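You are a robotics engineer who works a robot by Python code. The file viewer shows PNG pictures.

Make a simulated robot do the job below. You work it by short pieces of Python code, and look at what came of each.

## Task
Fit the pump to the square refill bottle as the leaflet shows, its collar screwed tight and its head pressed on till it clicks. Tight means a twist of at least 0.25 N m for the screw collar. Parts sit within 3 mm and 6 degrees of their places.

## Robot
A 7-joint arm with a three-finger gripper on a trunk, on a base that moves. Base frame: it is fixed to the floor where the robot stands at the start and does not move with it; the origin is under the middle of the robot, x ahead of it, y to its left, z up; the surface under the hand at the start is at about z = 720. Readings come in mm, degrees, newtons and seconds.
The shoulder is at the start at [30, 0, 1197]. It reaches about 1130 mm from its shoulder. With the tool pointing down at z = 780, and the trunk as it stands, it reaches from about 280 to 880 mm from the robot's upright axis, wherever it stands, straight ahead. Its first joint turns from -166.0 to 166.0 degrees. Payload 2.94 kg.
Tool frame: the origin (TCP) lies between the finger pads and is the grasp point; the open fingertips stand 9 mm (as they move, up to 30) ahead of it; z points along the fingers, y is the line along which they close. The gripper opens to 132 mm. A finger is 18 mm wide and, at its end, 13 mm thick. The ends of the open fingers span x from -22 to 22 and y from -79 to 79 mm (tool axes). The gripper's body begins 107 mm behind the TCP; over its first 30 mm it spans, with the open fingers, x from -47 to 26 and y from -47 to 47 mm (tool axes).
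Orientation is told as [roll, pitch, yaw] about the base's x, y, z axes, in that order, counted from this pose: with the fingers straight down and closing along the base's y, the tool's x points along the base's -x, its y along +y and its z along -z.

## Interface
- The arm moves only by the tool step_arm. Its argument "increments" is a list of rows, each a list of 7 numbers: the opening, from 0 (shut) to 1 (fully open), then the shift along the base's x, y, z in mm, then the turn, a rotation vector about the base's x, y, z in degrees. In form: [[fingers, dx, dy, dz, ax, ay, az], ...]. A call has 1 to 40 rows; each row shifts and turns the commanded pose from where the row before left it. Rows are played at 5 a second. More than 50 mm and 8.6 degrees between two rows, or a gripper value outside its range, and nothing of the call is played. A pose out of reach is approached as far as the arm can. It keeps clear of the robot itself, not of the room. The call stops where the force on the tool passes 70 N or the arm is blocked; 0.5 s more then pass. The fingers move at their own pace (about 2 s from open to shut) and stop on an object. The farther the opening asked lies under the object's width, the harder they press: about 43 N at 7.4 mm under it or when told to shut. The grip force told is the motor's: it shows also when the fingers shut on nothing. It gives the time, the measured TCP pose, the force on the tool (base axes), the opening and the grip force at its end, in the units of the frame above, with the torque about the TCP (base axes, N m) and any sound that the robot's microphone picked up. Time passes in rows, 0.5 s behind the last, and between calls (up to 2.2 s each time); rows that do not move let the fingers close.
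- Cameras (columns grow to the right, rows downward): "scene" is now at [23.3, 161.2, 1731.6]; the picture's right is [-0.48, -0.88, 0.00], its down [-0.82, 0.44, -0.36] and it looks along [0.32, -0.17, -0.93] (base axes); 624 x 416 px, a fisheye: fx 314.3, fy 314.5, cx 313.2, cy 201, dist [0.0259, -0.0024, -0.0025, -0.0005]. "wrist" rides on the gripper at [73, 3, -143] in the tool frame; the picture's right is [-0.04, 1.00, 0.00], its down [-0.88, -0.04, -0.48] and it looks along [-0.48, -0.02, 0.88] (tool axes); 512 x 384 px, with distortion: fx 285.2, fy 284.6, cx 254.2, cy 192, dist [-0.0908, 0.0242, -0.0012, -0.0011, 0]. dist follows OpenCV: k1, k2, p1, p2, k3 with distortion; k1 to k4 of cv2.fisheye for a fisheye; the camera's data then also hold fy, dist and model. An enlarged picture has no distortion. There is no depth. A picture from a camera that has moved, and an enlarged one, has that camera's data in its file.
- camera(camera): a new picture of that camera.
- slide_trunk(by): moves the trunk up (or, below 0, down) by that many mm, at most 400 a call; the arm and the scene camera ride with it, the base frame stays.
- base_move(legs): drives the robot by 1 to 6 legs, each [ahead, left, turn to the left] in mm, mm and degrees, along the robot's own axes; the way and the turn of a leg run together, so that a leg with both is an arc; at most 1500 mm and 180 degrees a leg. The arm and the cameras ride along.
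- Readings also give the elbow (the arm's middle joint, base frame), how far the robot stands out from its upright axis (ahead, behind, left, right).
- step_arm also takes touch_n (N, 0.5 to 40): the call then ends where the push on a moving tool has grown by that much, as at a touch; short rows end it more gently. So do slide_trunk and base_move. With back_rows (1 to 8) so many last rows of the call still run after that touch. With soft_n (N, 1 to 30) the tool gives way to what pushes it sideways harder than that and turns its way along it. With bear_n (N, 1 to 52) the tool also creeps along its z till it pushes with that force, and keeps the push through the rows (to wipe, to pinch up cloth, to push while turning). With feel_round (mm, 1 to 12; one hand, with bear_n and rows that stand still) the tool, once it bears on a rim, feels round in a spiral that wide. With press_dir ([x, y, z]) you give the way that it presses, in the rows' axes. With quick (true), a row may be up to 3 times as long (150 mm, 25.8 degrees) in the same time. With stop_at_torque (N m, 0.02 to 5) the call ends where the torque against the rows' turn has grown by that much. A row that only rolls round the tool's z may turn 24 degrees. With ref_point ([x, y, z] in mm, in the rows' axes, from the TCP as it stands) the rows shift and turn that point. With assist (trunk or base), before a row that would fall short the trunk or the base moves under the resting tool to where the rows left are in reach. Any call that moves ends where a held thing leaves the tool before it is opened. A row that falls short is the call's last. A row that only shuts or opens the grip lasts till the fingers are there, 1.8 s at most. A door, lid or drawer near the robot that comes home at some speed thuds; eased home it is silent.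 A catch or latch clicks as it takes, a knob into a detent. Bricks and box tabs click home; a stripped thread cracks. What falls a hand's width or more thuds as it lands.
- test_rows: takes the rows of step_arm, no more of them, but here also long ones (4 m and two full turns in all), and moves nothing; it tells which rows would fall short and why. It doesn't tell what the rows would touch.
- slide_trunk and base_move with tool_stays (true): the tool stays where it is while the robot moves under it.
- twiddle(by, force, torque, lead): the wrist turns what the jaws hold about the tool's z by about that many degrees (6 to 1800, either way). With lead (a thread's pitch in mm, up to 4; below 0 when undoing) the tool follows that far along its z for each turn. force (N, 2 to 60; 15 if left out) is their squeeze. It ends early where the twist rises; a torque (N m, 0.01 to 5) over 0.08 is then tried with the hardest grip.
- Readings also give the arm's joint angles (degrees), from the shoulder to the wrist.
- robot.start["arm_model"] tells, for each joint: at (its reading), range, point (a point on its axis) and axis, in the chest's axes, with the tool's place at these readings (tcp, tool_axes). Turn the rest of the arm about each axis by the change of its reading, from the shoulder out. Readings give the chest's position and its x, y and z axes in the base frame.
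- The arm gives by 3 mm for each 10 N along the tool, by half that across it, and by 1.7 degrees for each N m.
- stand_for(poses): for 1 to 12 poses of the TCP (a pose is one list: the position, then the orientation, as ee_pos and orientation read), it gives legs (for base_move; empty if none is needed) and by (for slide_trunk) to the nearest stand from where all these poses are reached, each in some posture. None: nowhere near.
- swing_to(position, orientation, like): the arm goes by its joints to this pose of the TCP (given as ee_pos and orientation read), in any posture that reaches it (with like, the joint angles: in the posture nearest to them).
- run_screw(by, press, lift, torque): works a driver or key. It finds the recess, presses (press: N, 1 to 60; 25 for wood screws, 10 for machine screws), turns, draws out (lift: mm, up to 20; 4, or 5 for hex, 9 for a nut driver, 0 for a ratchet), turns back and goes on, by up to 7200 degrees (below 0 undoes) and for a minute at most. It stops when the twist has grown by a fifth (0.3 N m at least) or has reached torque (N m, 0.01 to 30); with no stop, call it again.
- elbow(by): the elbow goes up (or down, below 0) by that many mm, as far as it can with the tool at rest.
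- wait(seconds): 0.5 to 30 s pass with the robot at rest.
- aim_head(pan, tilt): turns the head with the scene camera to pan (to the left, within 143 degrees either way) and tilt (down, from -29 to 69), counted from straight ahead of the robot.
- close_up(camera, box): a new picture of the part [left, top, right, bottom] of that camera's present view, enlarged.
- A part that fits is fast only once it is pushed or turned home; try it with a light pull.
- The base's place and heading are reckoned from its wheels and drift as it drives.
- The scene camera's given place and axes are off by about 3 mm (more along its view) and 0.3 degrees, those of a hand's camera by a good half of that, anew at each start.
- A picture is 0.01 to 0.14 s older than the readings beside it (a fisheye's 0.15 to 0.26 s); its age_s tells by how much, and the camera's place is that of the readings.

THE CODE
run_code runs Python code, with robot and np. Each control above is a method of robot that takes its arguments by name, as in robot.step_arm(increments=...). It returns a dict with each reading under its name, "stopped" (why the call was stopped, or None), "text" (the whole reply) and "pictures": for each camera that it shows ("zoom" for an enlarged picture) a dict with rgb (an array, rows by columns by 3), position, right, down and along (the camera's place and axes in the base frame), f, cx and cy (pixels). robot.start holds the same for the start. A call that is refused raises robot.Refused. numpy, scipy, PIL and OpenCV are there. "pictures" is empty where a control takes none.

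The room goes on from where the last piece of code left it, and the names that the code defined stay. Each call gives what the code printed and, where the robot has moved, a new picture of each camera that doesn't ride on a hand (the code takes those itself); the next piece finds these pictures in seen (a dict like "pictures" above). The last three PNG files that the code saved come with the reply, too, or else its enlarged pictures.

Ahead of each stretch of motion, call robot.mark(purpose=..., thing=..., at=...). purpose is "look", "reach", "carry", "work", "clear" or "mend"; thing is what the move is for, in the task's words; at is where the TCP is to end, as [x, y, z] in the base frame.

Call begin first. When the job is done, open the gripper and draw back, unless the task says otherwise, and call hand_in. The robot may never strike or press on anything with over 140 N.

Request:
begin()

```text
The code runs in /workdir/runs/start0.
clock: 0.0
ee_pos: [325.8, -339.6, 1096.5]
orientation: [0.1, 0.1, 0.0]
force: [0.4, 0.6, -0.1]
moment: [-0.03, 0.02, 0.03]
grip_width: 132.1
gripper_force: 0.1
joint angles: [49.2, -3.0, 25.5, 109.4, 0.1, 48.0, -49.3]
elbow: [102.4, -88.2, 1609.3]
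trunk travel left (down, up): [-261.0, 279.0]
robot x, y, heading: [-2.8, 2.1, 0.2]
stands out: [390.0, 270.0, 270.0, 429.0]
chest position: [2.6, -2.7, 1195.8]
chest axes: [[1.0, 0.0, -0.0024], [0.0, 1.0, 0.0012], [0.0024, -0.0012, 1.0]]
head pan, tilt: [-28.5, 68.8]
at 0 s; pictures: scene
```

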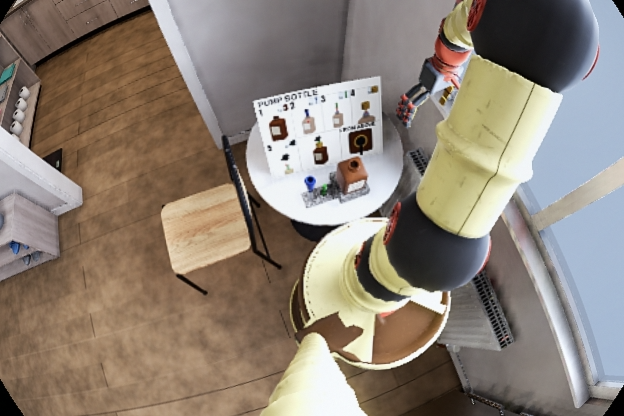

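```python
from PIL import Image
import cv2, json
print(robot.start.keys())
print(robot.start['arm_model'])
def save(p,name):
    Image.fromarray(np.asarray(p['rgb']).astype(np.uint8)).save(name)
r=robot.close_up(camera='scene',box=[245,70,395,180])
print(r['text'])
z1=r['pictures']['zoom']; save(z1,'z1.png')
print({k:v for k,v in z1.items() if k!='rgb'}, z1['rgb'].shape)
r=robot.close_up(camera='scene',box=[290,145,385,215])
z2=r['pictures']['zoom']; save(z2,'z2.png')
r=robot.camera(camera='wrist')
w0=r['pictures']['wrist']; save(w0,'w0.png')
print({k:v for k,v in w0.items() if k!='rgb'})
```

```text
dict_keys(['stopped', 'text', 'clock', 'ee_pos', 'orientation', 'force', 'moment', 'grip_width', 'gripper_force', 'joint angles', 'elbow', 'trunk travel left (down, up)', 'robot x, y, heading', 'stands out', 'chest position', 'chest axes', 'head pan, tilt', 'pictures', 'arm_model'])
{'at': [49.22, -2.98, 25.52, 109.38, 0.06, 48.01, -49.26], 'range': [[-164.0, 164.0], [-84.0, 118.0], [-26.0, 95.0], [2.0, 147.0], [-164.0, 164.0], [-115.0, 115.0], [-172.0, 172.0]], 'point': [[27.6, 1.2, -176.9], [27.2, 1.5, 1.1], [19.0, 10.5, 224.4], [99.7, -83.2, 415.3], [182.1, -178.8, 358.2], [319.0, -337.1, 171.2], [319.2, -337.2, 101.2]], 'axis': [[0.0024, -0.0012, -1.0], [0.7572, 0.6532, 0.001], [0.7572, 0.6532, 0.001], [0.7572, 0.6532, 0.001], [0.4875, -0.5642, -0.6664], [0.7577, 0.6526, 0.0018], [0.0037, -0.0016, -1.0]], 'slides': [False, False, False, False, False, False, False], 'tcp': [320.0, -337.5, -96.8], 'tool_axes': [[-1.0, 0.0, -0.0037], [0.0, 1.0, -0.0016], [0.0037, -0.0016, -1.0]]}
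3.86 times; it has an f, cx and cy of its own
{'position': array([  23.3,  161.2, 1731.6]), 'right': array([-4.769e-01, -8.790e-01,  1.000e-04]), 'down': array([-0.8201,  0.4449, -0.3599]), 'along': array([ 0.3163, -0.1717, -0.933 ]), 'f': 1213.5, 'cx': 282.2, 'cy': 625.7, 'age_s': 0.2} (624, 624, 3)
{'position': array([ 252.6, -336.6, 1239.5]), 'right': array([4.45e-02, 9.99e-01, 5.00e-04]), 'down': array([ 0.88  , -0.0394,  0.4734]), 'along': array([ 0.4729, -0.0207, -0.8809]), 'f': 285.2, 'cx': 254.2, 'cy': 192.0, 'fy': 284.6, 'dist': array([-0.0908,  0.0242, -0.0012, -0.0011,  0.    ]), 'model': 'radial', 'age_s': 0.043}
at 0 s; pictures: z1.png, z2.png, w0.png
```

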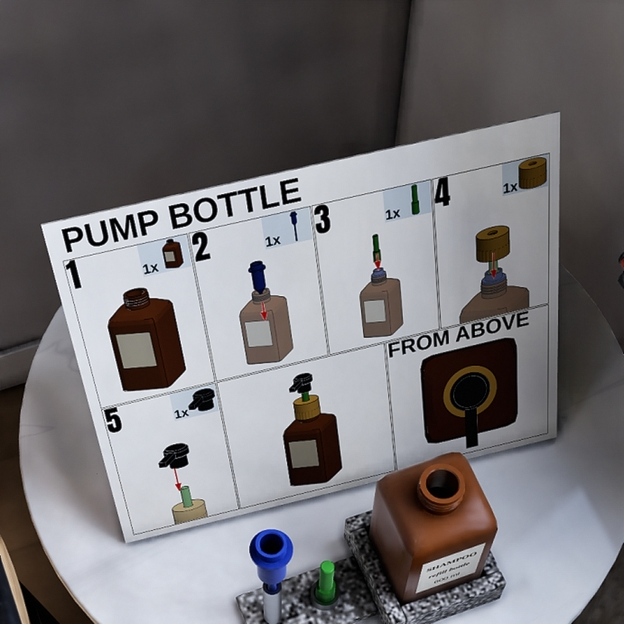

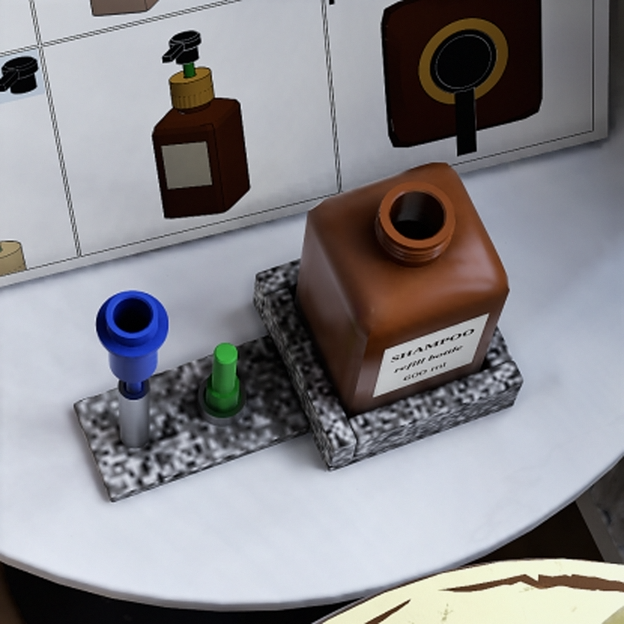

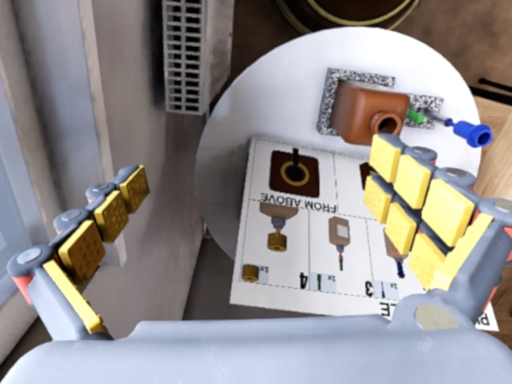

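```python
def zoom(cam,box,name):
    r=robot.close_up(camera=cam,box=box)
    p=r['pictures']['zoom']; save(p,name); return p
z3=zoom('scene',[390,40,500,150],'z3.png')
z4=zoom('scene',[255,90,325,160],'z4.png')
z5=zoom('scene',[315,75,390,160],'z5.png')
```

```text
at 0 s; pictures: z3.png, z4.png, z5.png
```

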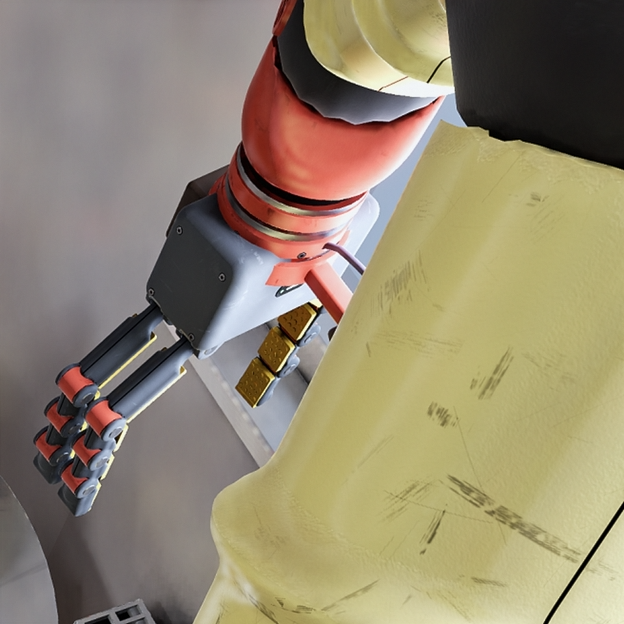

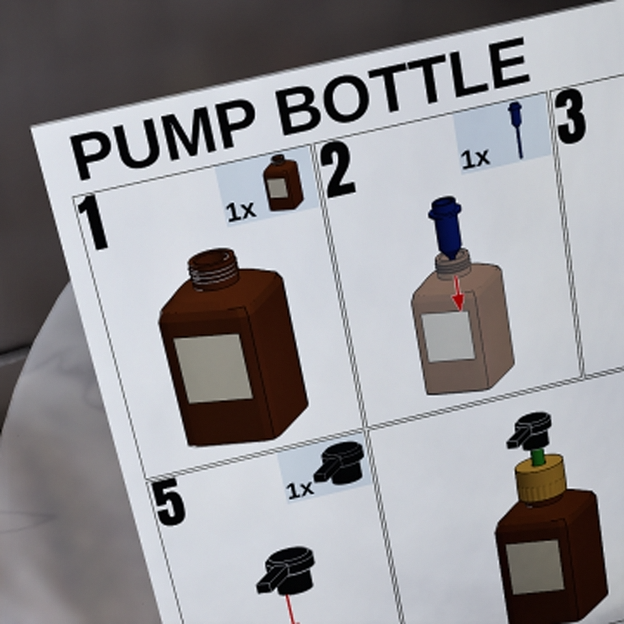

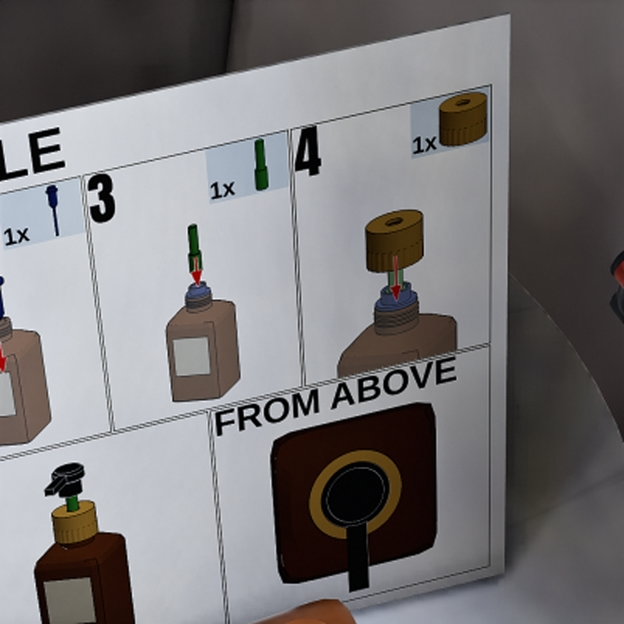

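```python
z6=zoom('wrist',[300,30,512,200],'z6.png')
z7=zoom('scene',[0,170,110,290],'z7.png')
z8=zoom('scene',[0,0,150,170],'z8.png')
```

```text
at 0 s; pictures: z6.png, z7.png, z8.png
```

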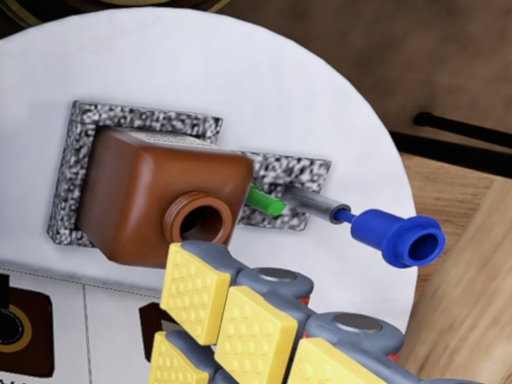

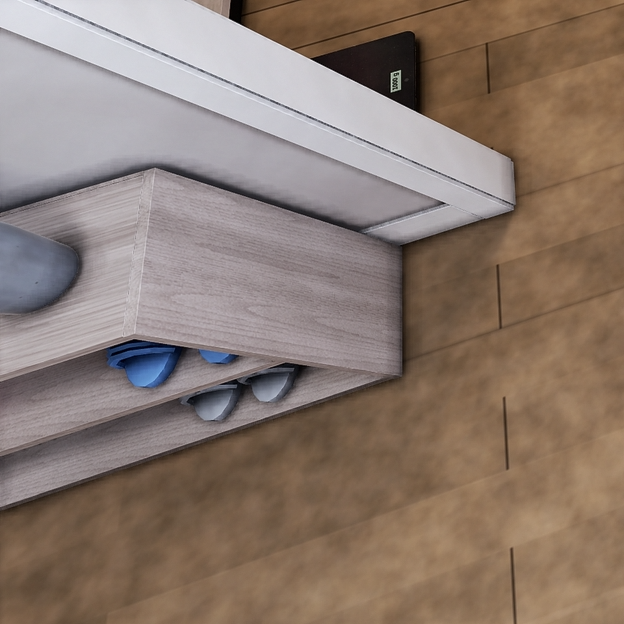

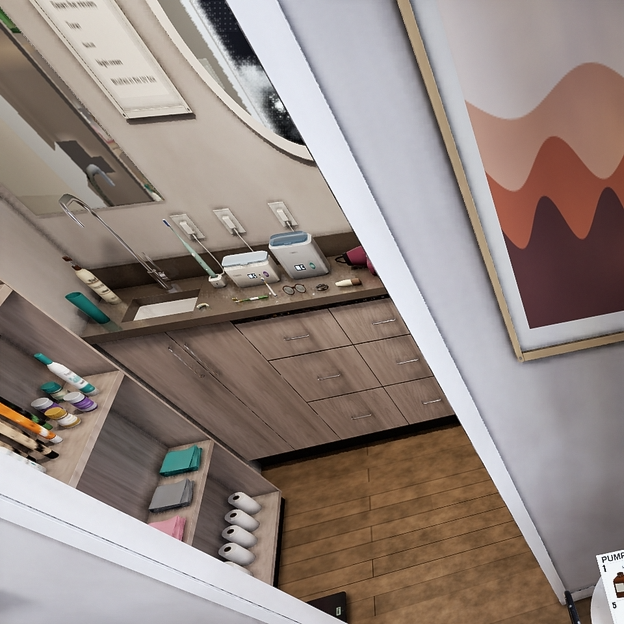

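```python
s0=robot.start['pictures']['scene']
Image.fromarray(s0['rgb']).resize((1872,1248),Image.LANCZOS).save('s0big.png')
z9=zoom('wrist',[0,0,300,330],'z9.png')
z10=zoom('scene',[430,230,624,416],'z10.png')
```

```text
at 0 s; pictures: s0big.png, z9.png, z10.png
```

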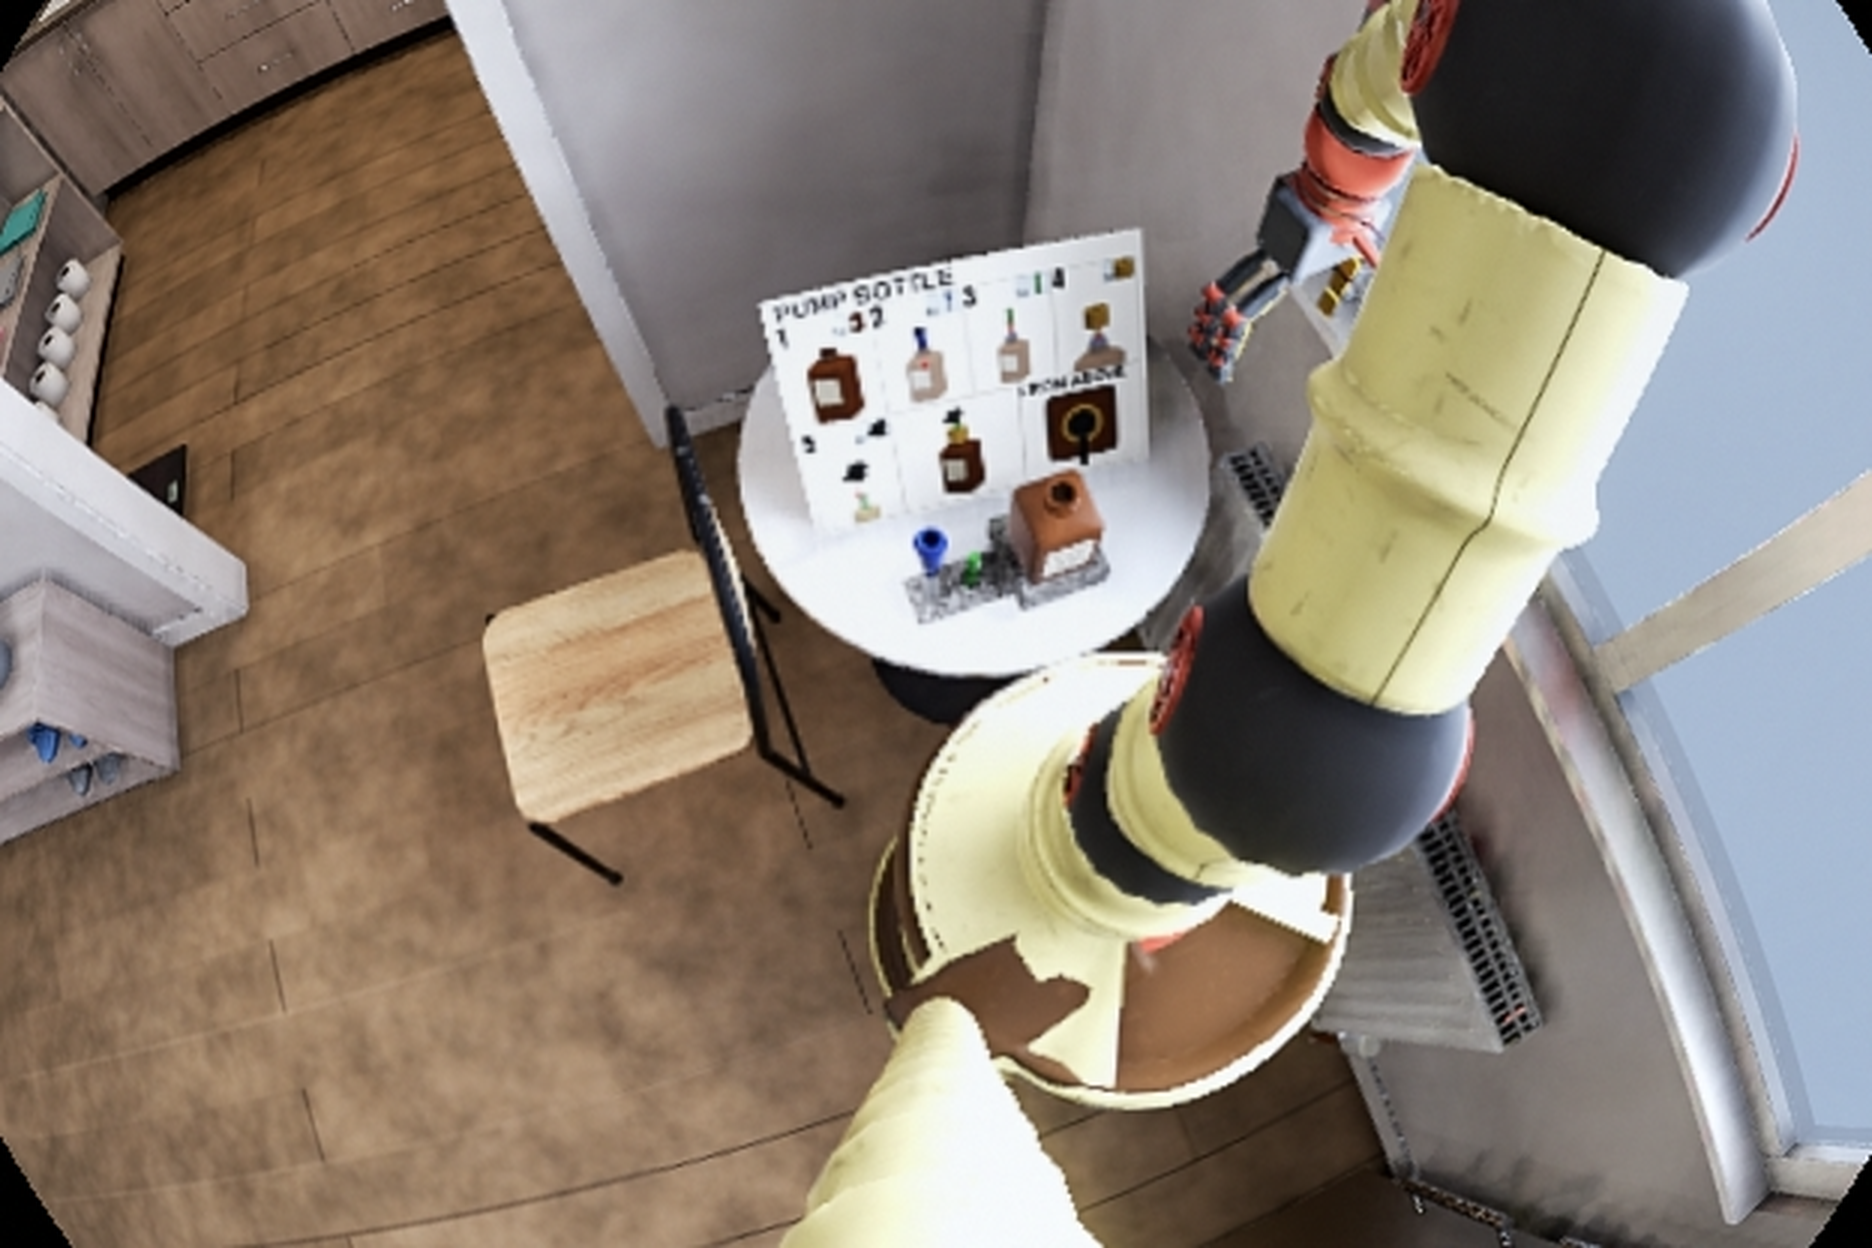

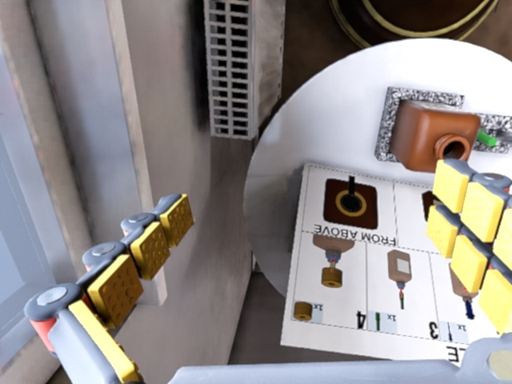

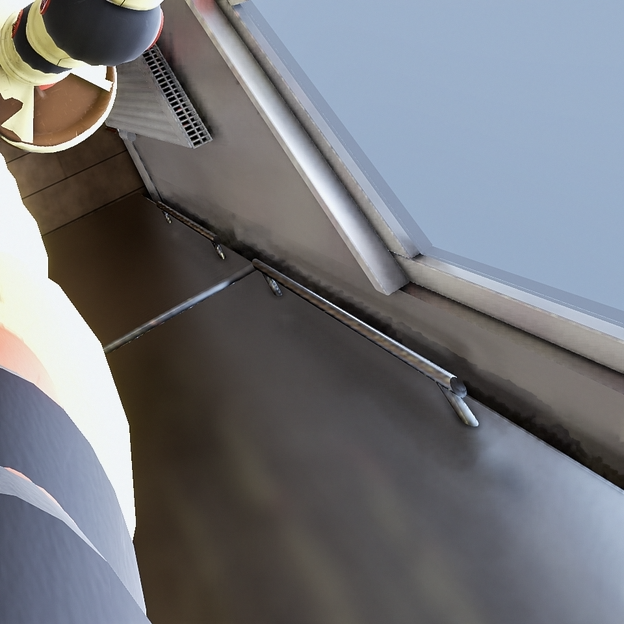

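```python
robot.mark(purpose='look',thing='screw collar and pump head',at=[325.8,-339.6,1096.5])
r=robot.aim_head(pan=115,tilt=35)
print(r['text'])
```

```text
clock: 2.7
ee_pos: [325.9, -339.7, 1096.5]
orientation: [0.1, 0.1, 0.0]
force: [-0.9, -0.1, -0.1]
moment: [-0.02, 0.03, 0.02]
grip_width: 132.1
gripper_force: 0.1
joint angles: [49.2, -2.9, 25.5, 109.3, 0.0, 48.1, -49.3]
elbow: [102.7, -85.7, 1608.0]
trunk travel left (down, up): [-261.0, 279.0]
robot x, y, heading: [-2.8, 2.1, 0.2]
stands out: [391.0, 270.0, 316.0, 429.0]
chest position: [2.6, -2.6, 1195.8]
chest axes: [[1.0, 0.0, -0.0023], [0.0, 1.0, 0.0012], [0.0023, -0.0012, 1.0]]
head pan, tilt: [115.1, 35.0]
at 3 s; pictures: scene
```

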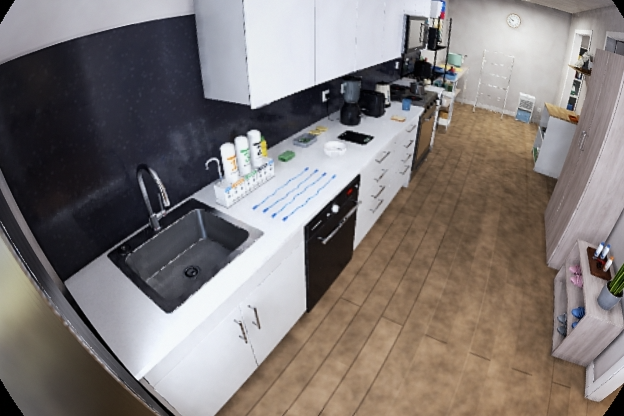

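```python
s1=seen['scene']
print({k:v for k,v in s1.items() if k!='rgb'})
a=zoom('scene',[260,100,380,190],'a.png')
b=zoom('scene',[360,60,470,150],'b.png')
c=zoom('scene',[545,225,624,320],'c.png')
```

```text
{'position': array([ -63.2,  267.8, 1775.6]), 'right': array([ 0.9057,  0.4239, -0.0016]), 'down': array([ 0.241 , -0.5181, -0.8207]), 'along': array([-0.3487,  0.7429, -0.5714]), 'f': 314.3, 'cx': 313.2, 'cy': 201.0, 'fy': 314.5, 'dist': array([ 0.0259, -0.0024, -0.0025, -0.0005]), 'model': 'fisheye', 'age_s': 0.192}
at 3 s; pictures: a.png, b.png, c.png
```

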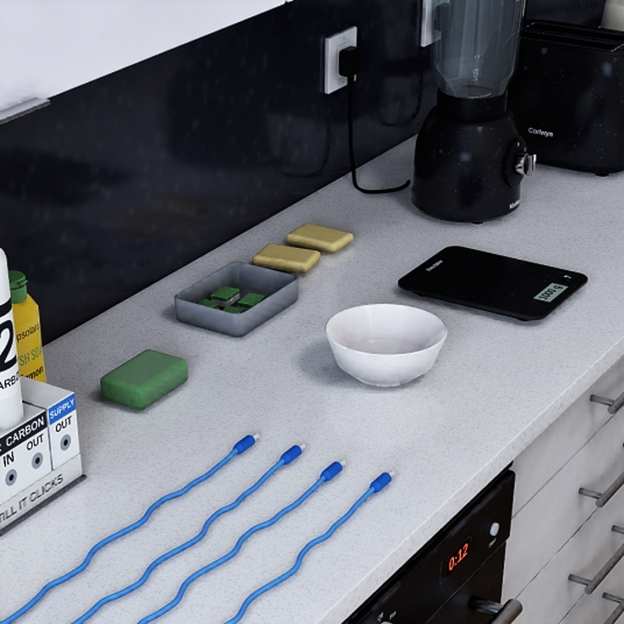

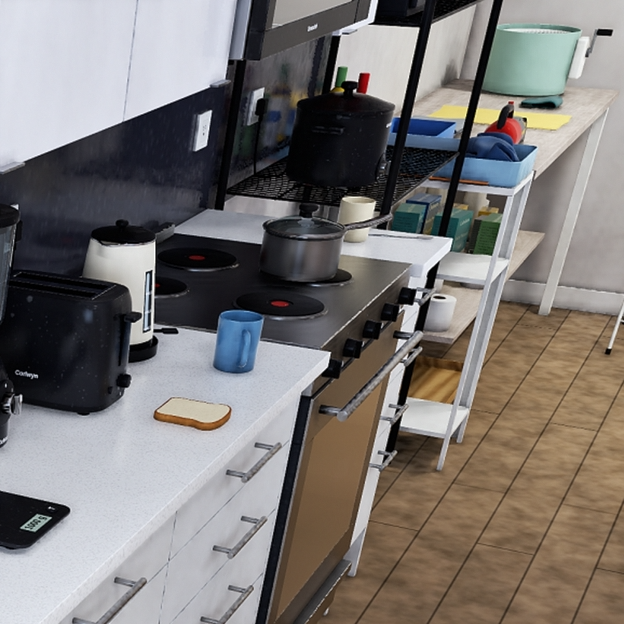

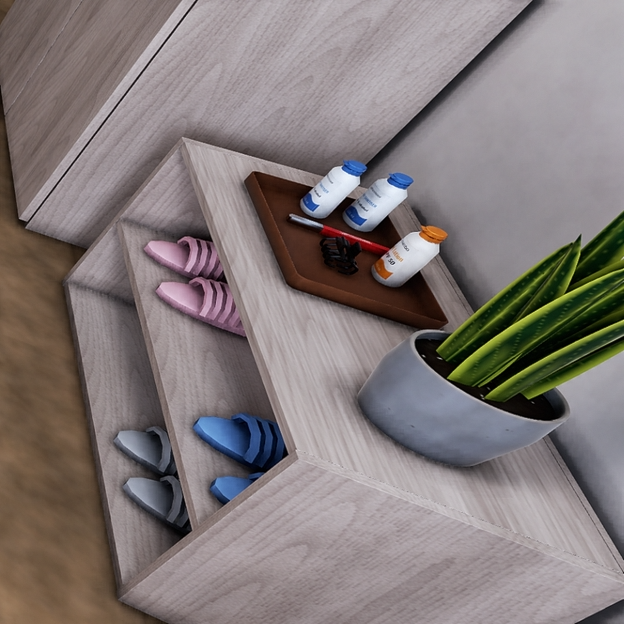

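```python
def ray(p,u,v):
    fx=p['f']; fy=p.get('fy',fx)
    K=np.array([[fx,0,p['cx']],[0,fy,p['cy']],[0,0,1.]])
    pt=np.array([[[u,v]]],float)
    m=p.get('model')
    if m=='fisheye': n=cv2.fisheye.undistortPoints(pt,K,np.array(p['dist'],float).reshape(4,1))[0,0]
    elif m=='radial': n=cv2.undistortPointsIter(pt,K,np.array(p['dist'],float),None,None,(3,100,1e-9))[0,0]
    else: n=np.array([(u-p['cx'])/fx,(v-p['cy'])/fy])
    d=n[0]*np.array(p['right'])+n[1]*np.array(p['down'])+np.array(p['along'])
    return np.array(p['position'],float), d/np.linalg.norm(d)
def onz(p,u,v,z):
    o,d=ray(p,u,v); return o+d*(z-o[2])/d[2]
def tri(*obs):
    A=np.zeros((3,3));b=np.zeros(3);rs=[]
    for p,u,v in obs:
        o,d=ray(p,u,v); M=np.eye(3)-np.outer(d,d); A+=M;b+=M@o;rs.append((o,M))
    x=np.linalg.solve(A,b)
    return x,[round(float(np.linalg.norm(M@(x-o))),2) for o,M in rs]
def proj(p,X):
    X=np.atleast_2d(np.array(X,float))-np.array(p['position'])
    R=np.array([p['right'],p['down'],p['along']])
    c=np.linalg.solve(R.T,X.T).T
    fx=p['f']; fy=p.get('fy',fx)
    K=np.array([[fx,0,p['cx']],[0,fy,p['cy']],[0,0,1.]])
    m=p.get('model')
    if m=='fisheye': return cv2.fisheye.projectPoints(c.reshape(-1,1,3),np.zeros(3),np.zeros(3),K,np.array(p['dist'],float))[0][:,0]
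    if m=='radial': return cv2.projectPoints(c.reshape(-1,1,3),np.zeros(3),np.zeros(3),K,np.array(p['dist'],float))[0][:,0]
    return np.c_[c[:,0]/c[:,2]*fx+p['cx'],c[:,1]/c[:,2]*fy+p['cy']]
np.set_printoptions(precision=2,suppress=True)
print({k:v for k,v in z6.items() if k!='rgb'})
print('neck',tri((z2,417,214),(z6,203,222)))
print('blue',tri((z2,131,314),(z6,423,246)))
print('green',tri((z2,226,352),(z6,277,208)))
print('leaf TR',tri((z1,560,113),(w0,230,303)))
print('leaf BR',tri((z1,556,438),(w0,251,137)))
print('plate corner',tri((z2,112,494),(z6,331,161)))
print('plate corner2',tri((z2,75,403),(z6,303,230)))
for u,v in [(20,400),(60,570),(300,60),(620,350),(600,550)]: print(onz(z1,u,v,720))
for u,v in [(740,470),(800,610),(950,675),(1120,630),(1210,470),(1165,350)]: print(onz(s0,u/3,v/3,720))
print('leaf BL',onz(z1,125,542,722))
```

```text
{'position': array([ 252.6, -336.6, 1239.5]), 'right': array([0.04, 1.  , 0.  ]), 'down': array([ 0.88, -0.04,  0.47]), 'along': array([ 0.47, -0.02, -0.88]), 'f': 593.0, 'cx': -82.9, 'cy': 365.3, 'age_s': 0.043}
neck (array([ 356.8 , -164.88,  877.23]), [1.59, 1.59])
blue (array([378.34, -21.44, 873.41]), [0.46, 0.46])
green (array([371.1 , -71.27, 791.55]), [0.13, 0.13])
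leaf TR (array([ 559.44, -381.87,  977.55]), [1.52, 1.52])
leaf BR (array([ 415.63, -350.01,  709.63]), [1.38, 1.38])
plate corner (array([352.62,   5.2 , 722.97]), [0.65, 0.65])
plate corner2 (array([410.04,  -2.04, 721.23]), [0.38, 0.38])
[691.26  85.84 720.  ]
[510.35 126.8  720.  ]
[ 937.59 -357.    720.  ]
[ 462.86 -453.77  720.  ]
[ 292.79 -316.15  720.  ]
[640.04 108.59 720.  ]
[435.49 120.82 720.  ]
[284.84   5.96 720.  ]
[ 238.03 -191.54  720.  ]
[ 361.56 -409.46  720.  ]
[ 541.73 -464.44  720.  ]
leaf BL [506.48  62.8  722.  ]
at 3 s; pictures: none, as the robot has not moved
```

```python
a=zoom('scene',[520,70,600,150],'a.png')
b=zoom('scene',[60,160,280,380],'b.png')
c=zoom('scene',[430,20,550,130],'c.png')
```

```text
at 3 s; pictures: a.png, b.png, c.png
```

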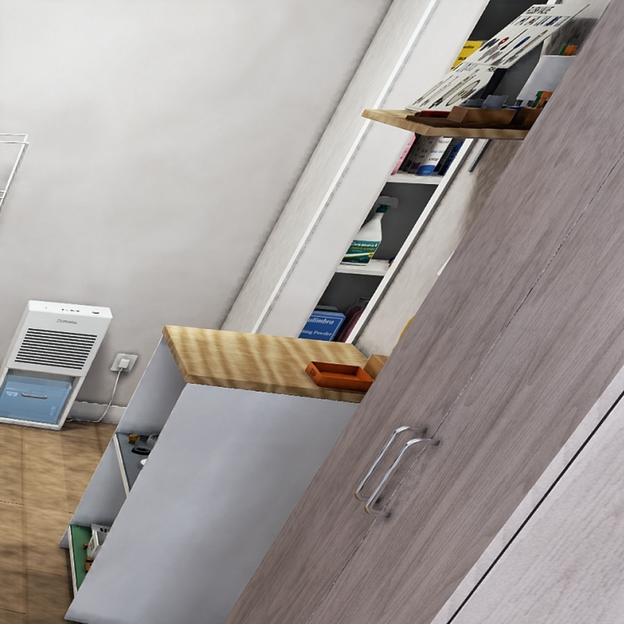

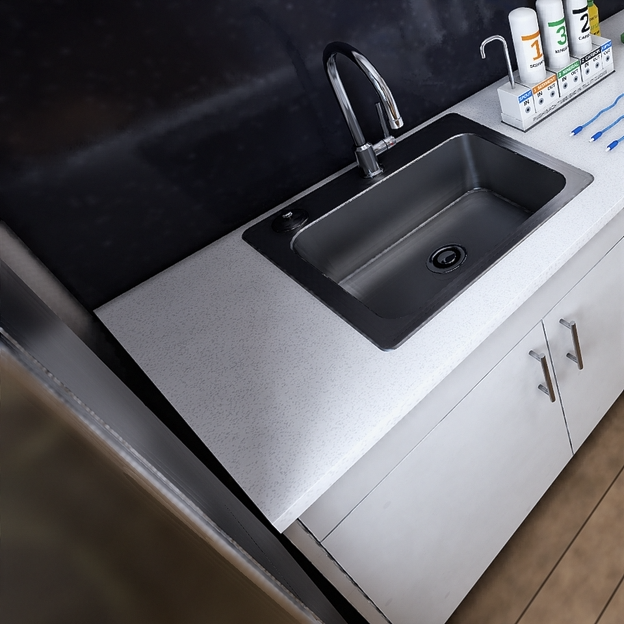

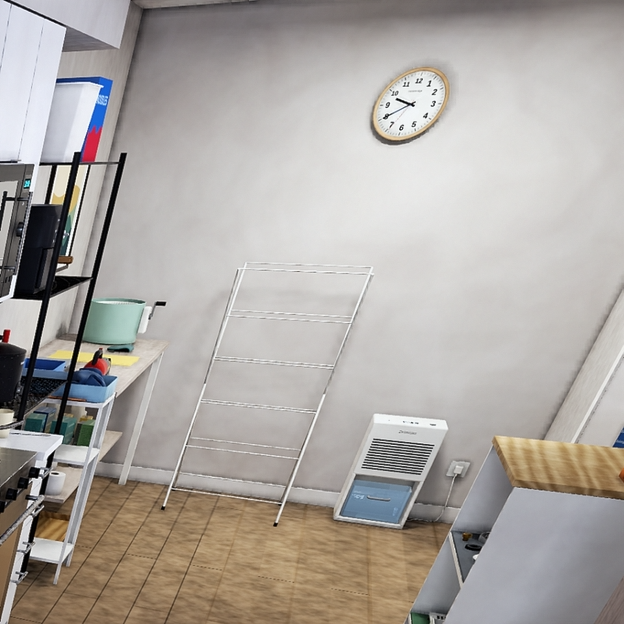

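```python
robot.mark(purpose='look',thing='screw collar and pump head',at=[325.8,-339.6,1096.5])
r=robot.aim_head(pan=-15,tilt=48)
s2=r['pictures']['scene']
print({k:v for k,v in s2.items() if k!='rgb'})
Image.fromarray(s2['rgb']).resize((1560,1040),Image.LANCZOS).save('s2big.png')
```

```text
Traceback (most recent call last):
  File "code9", line 4, in <module>
    s2=r['pictures']['scene']
       ~~~~~~~~~~~~~^^^^^^^^^
KeyError: 'scene'
at 5 s; pictures: scene
```

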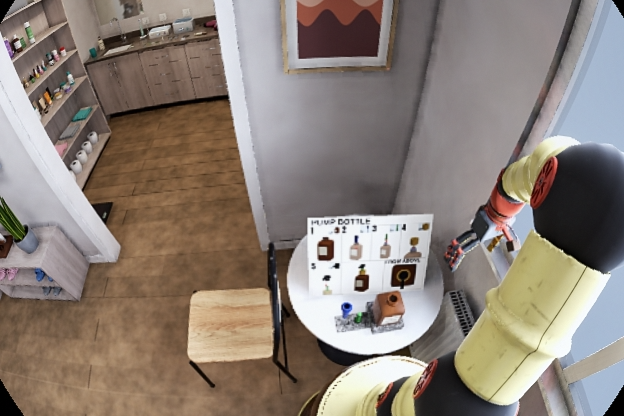

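```python
s2=seen['scene']
print({k:v for k,v in s2.items() if k!='rgb'})
t2=zoom('scene',[320,270,424,350],'t2.png')
b=zoom('scene',[85,0,225,70],'b.png')
c=zoom('scene',[0,10,110,140],'c.png')
```

```text
{'position': array([  50.3,  167.4, 1756.1]), 'right': array([-0.26, -0.97, -0.  ]), 'down': array([-0.72,  0.19, -0.67]), 'along': array([ 0.64, -0.17, -0.75]), 'f': 314.3, 'cx': 313.2, 'cy': 201.0, 'fy': 314.5, 'dist': array([ 0.03, -0.  , -0.  , -0.  ]), 'model': 'fisheye', 'age_s': 0.191}
at 5 s; pictures: t2.png, b.png, c.png
```

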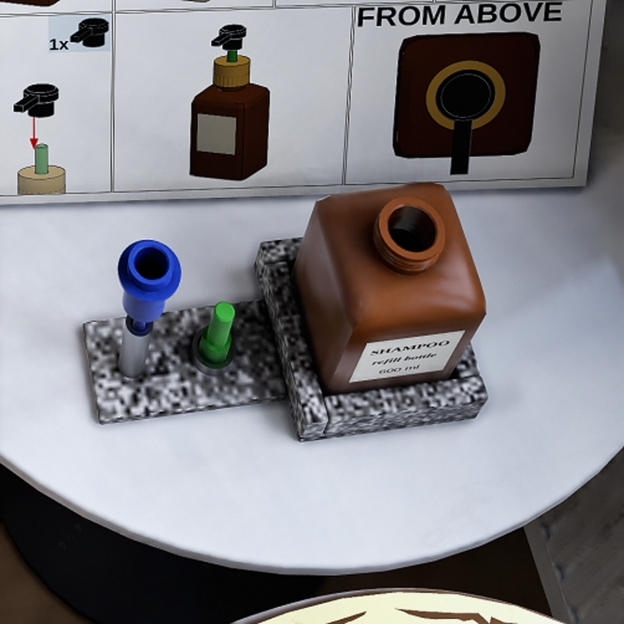

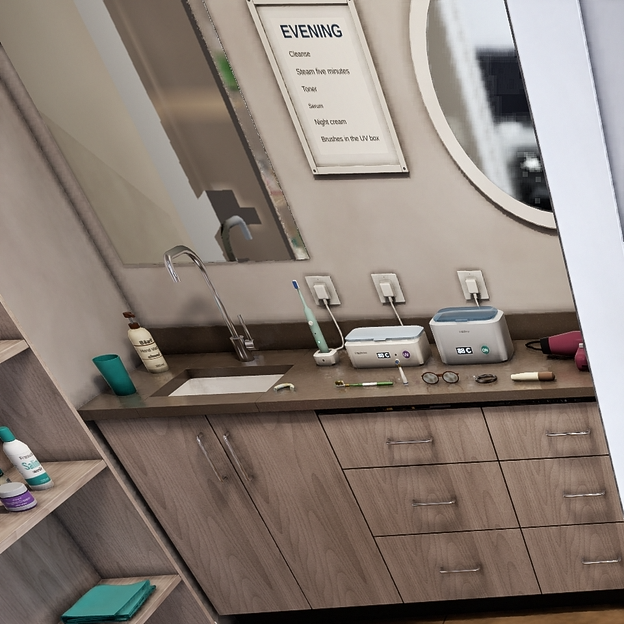

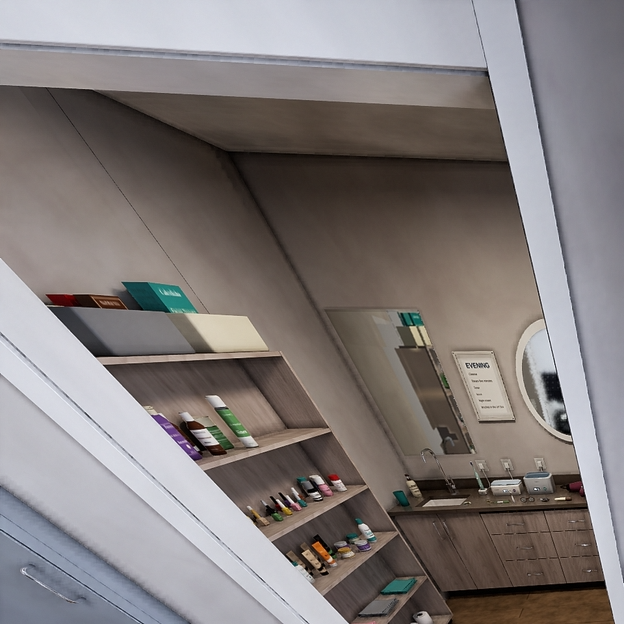

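```python
np.set_printoptions(precision=3,suppress=True)
A1=zoom('scene',[328,292,376,340],'A1.png')
print(A1['f'])
W1=zoom('wrist',[400,85,500,160],'W1.png')
W2=zoom('wrist',[312,60,432,150],'W2.png')
print(W1['f'],W2['f'])
def big(p,name,k=2,box=None):
    im=Image.fromarray(np.asarray(p['rgb']).astype(np.uint8))
    if box: im=im.crop(box)
    im.resize((int(im.width*k),int(im.height*k)),Image.LANCZOS).save(name)
big(W1,'W1.png');big(W2,'W2.png');big(A1,'A1.png',1.5)
```

```text
2327.8
1275.1 1129.7
at 5 s; pictures: W1.png, W2.png, A1.png
```

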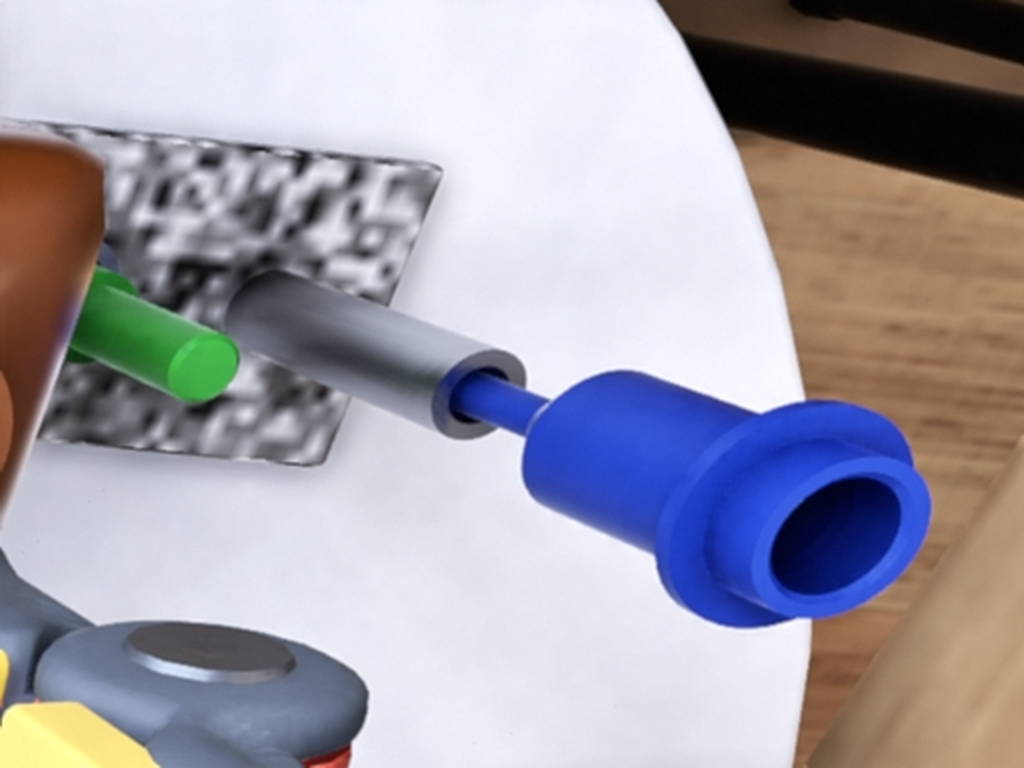

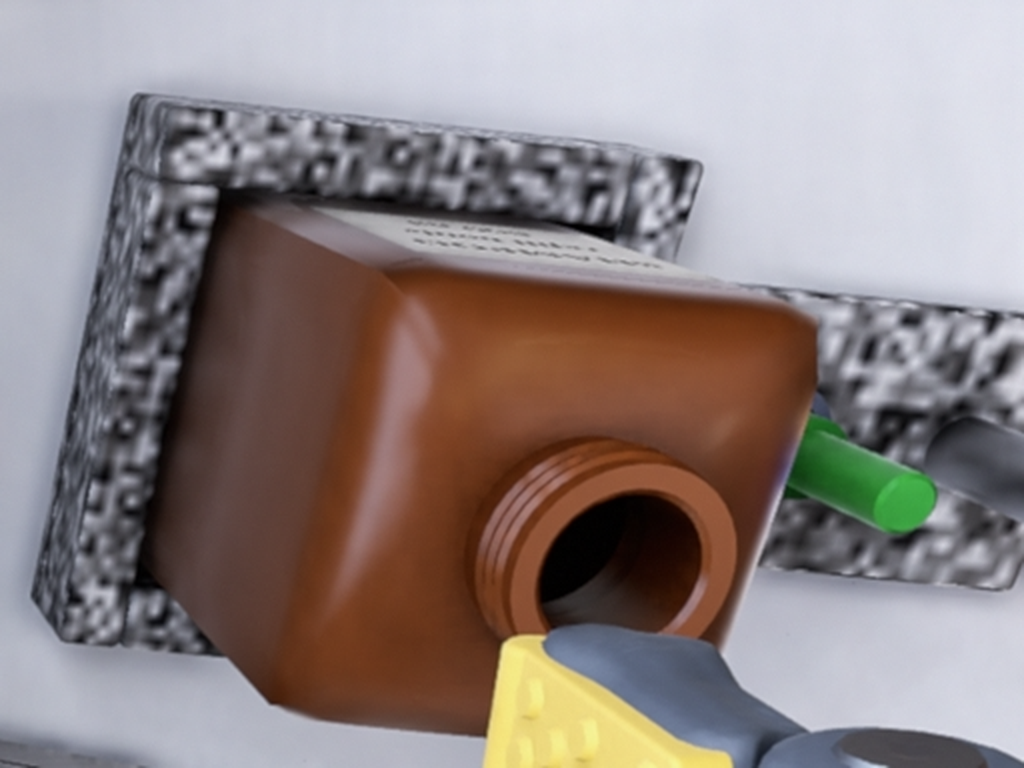

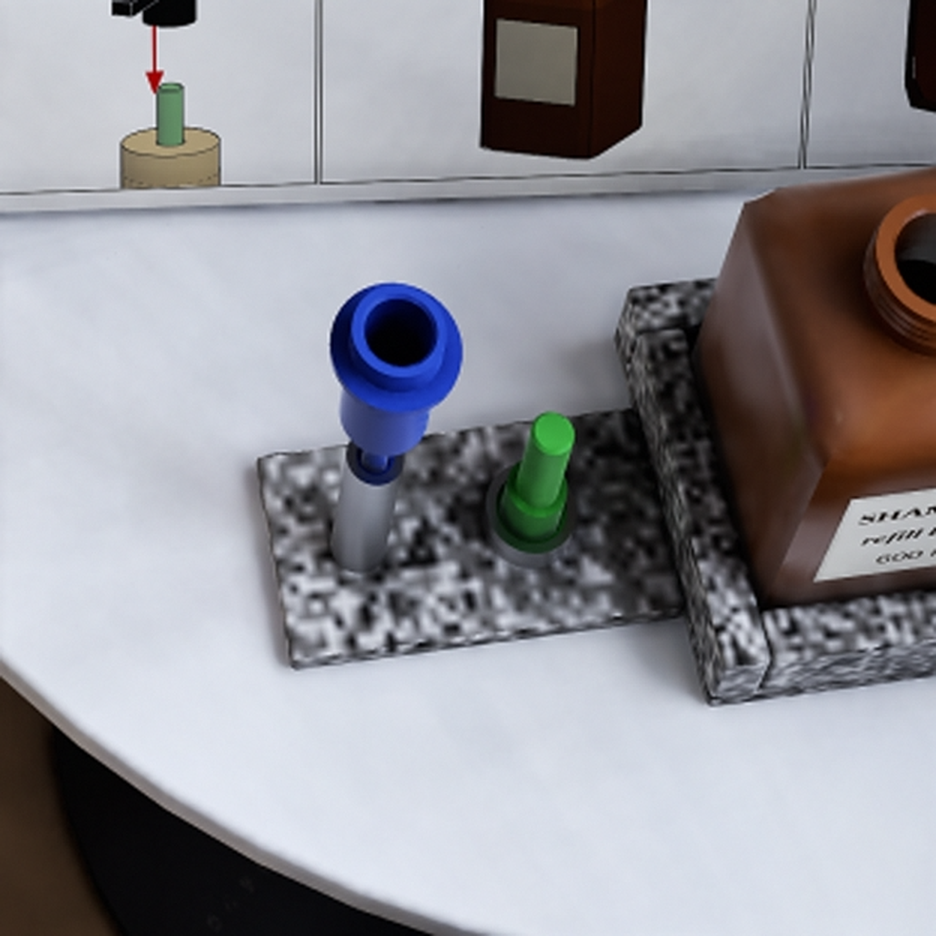

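```python
from PIL import ImageDraw
def K2(u,v,k): return ((u+.5)/k-.5,(v+.5)/k-.5)
bt,e=tri((A1,*K2(398,331,1.5)),(W1,*K2(838,536,2)));print('blue top',bt,e)
gt,e=tri((A1,*K2(552,432,1.5)),(W1,*K2(204,367,2)));print('green top',gt,e)
st,e=tri((A1,*K2(374,459,1.5)),(W1,*K2(479,394,2)));print('sleeve top',st,e)
sb,e=tri((A1,*K2(359,549,1.5)),(W1,*K2(270,312,2)));print('sleeve bot',sb,e)
nt,e=tri((t2,413,228),(W2,*K2(622,570,2)));print('neck top',nt,e)
print(tri((A1,*K2(292,660,1.5)),(W1,*K2(441,166,2))),tri((A1,*K2(259,456,1.5)),(W1,*K2(322,463,2))))
def circ(c,r,n=72,ax=None):
    t=np.linspace(0,2*np.pi,n+1)
    if ax is None: e1=np.array([1.,0,0]);e2=np.array([0,1.,0])
    else:
        ax=np.array(ax,float);ax/=np.linalg.norm(ax);e1=np.cross(ax,[0,1,0.]);e1/=np.linalg.norm(e1);e2=np.cross(ax,e1)
    return np.array(c)+r*(np.cos(t)[:,None]*e1+np.sin(t)[:,None]*e2)
def over(p,name,circles=(),pts=(),k=2,box=None,lines=()):
    im=Image.fromarray(np.asarray(p['rgb']).astype(np.uint8))
    o=np.zeros(2)
    if box: im=im.crop(box); o=np.array(box[:2])
    im=im.resize((int(im.width*k),int(im.height*k)),Image.LANCZOS)
    d=ImageDraw.Draw(im)
    cols=['red','yellow','cyan','magenta','orange','white','lime']
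    for i,c in enumerate(circles):
        q=(proj(p,circ(c[0],c[1],ax=c[2] if len(c)>2 else None))-o+.5)*k-.5
        d.line([tuple(x) for x in q],fill=cols[i%7],width=1)
    for i,L in enumerate(lines):
        q=(proj(p,np.array(L))-o+.5)*k-.5
        d.line([tuple(x) for x in q],fill=cols[i%7],width=1)
    for i,X in enumerate(pts):
        q=(proj(p,X)[0]-o+.5)*k-.5
        d.line([q[0]-6,q[1],q[0]+6,q[1]],fill=cols[i%7]);d.line([q[0],q[1]-6,q[0],q[1]+6],fill=cols[i%7])
    im.save(name)
Z=np.array([0,0,1.])
C=[(bt,11),(bt,8),(bt-11*Z,16),(bt-46*Z,11),(gt,5.5),(st,7),(nt,17),(nt,12),(gt-38*Z,7.5)]
over(W1,'W1.png',C);over(W2,'W2.png',C);over(A1,'A1.png',C,k=2)
```

```text
blue top [377.375 -24.324 877.418] [0.18, 0.18]
green top [370.112 -73.92  794.976] [0.1, 0.1]
sleeve top [376.766 -24.245 793.847] [0.42, 0.42]
sleeve bot [376.106 -24.541 728.555] [1.07, 1.07]
neck top [ 356.479 -167.757  881.514] [0.47, 0.47]
(array([351.336,   3.313, 726.009]), [0.09, 0.09]) (array([408.588,  -5.147, 727.095]), [0.02, 0.02])
at 5 s; pictures: W1.png, W2.png, A1.png
```

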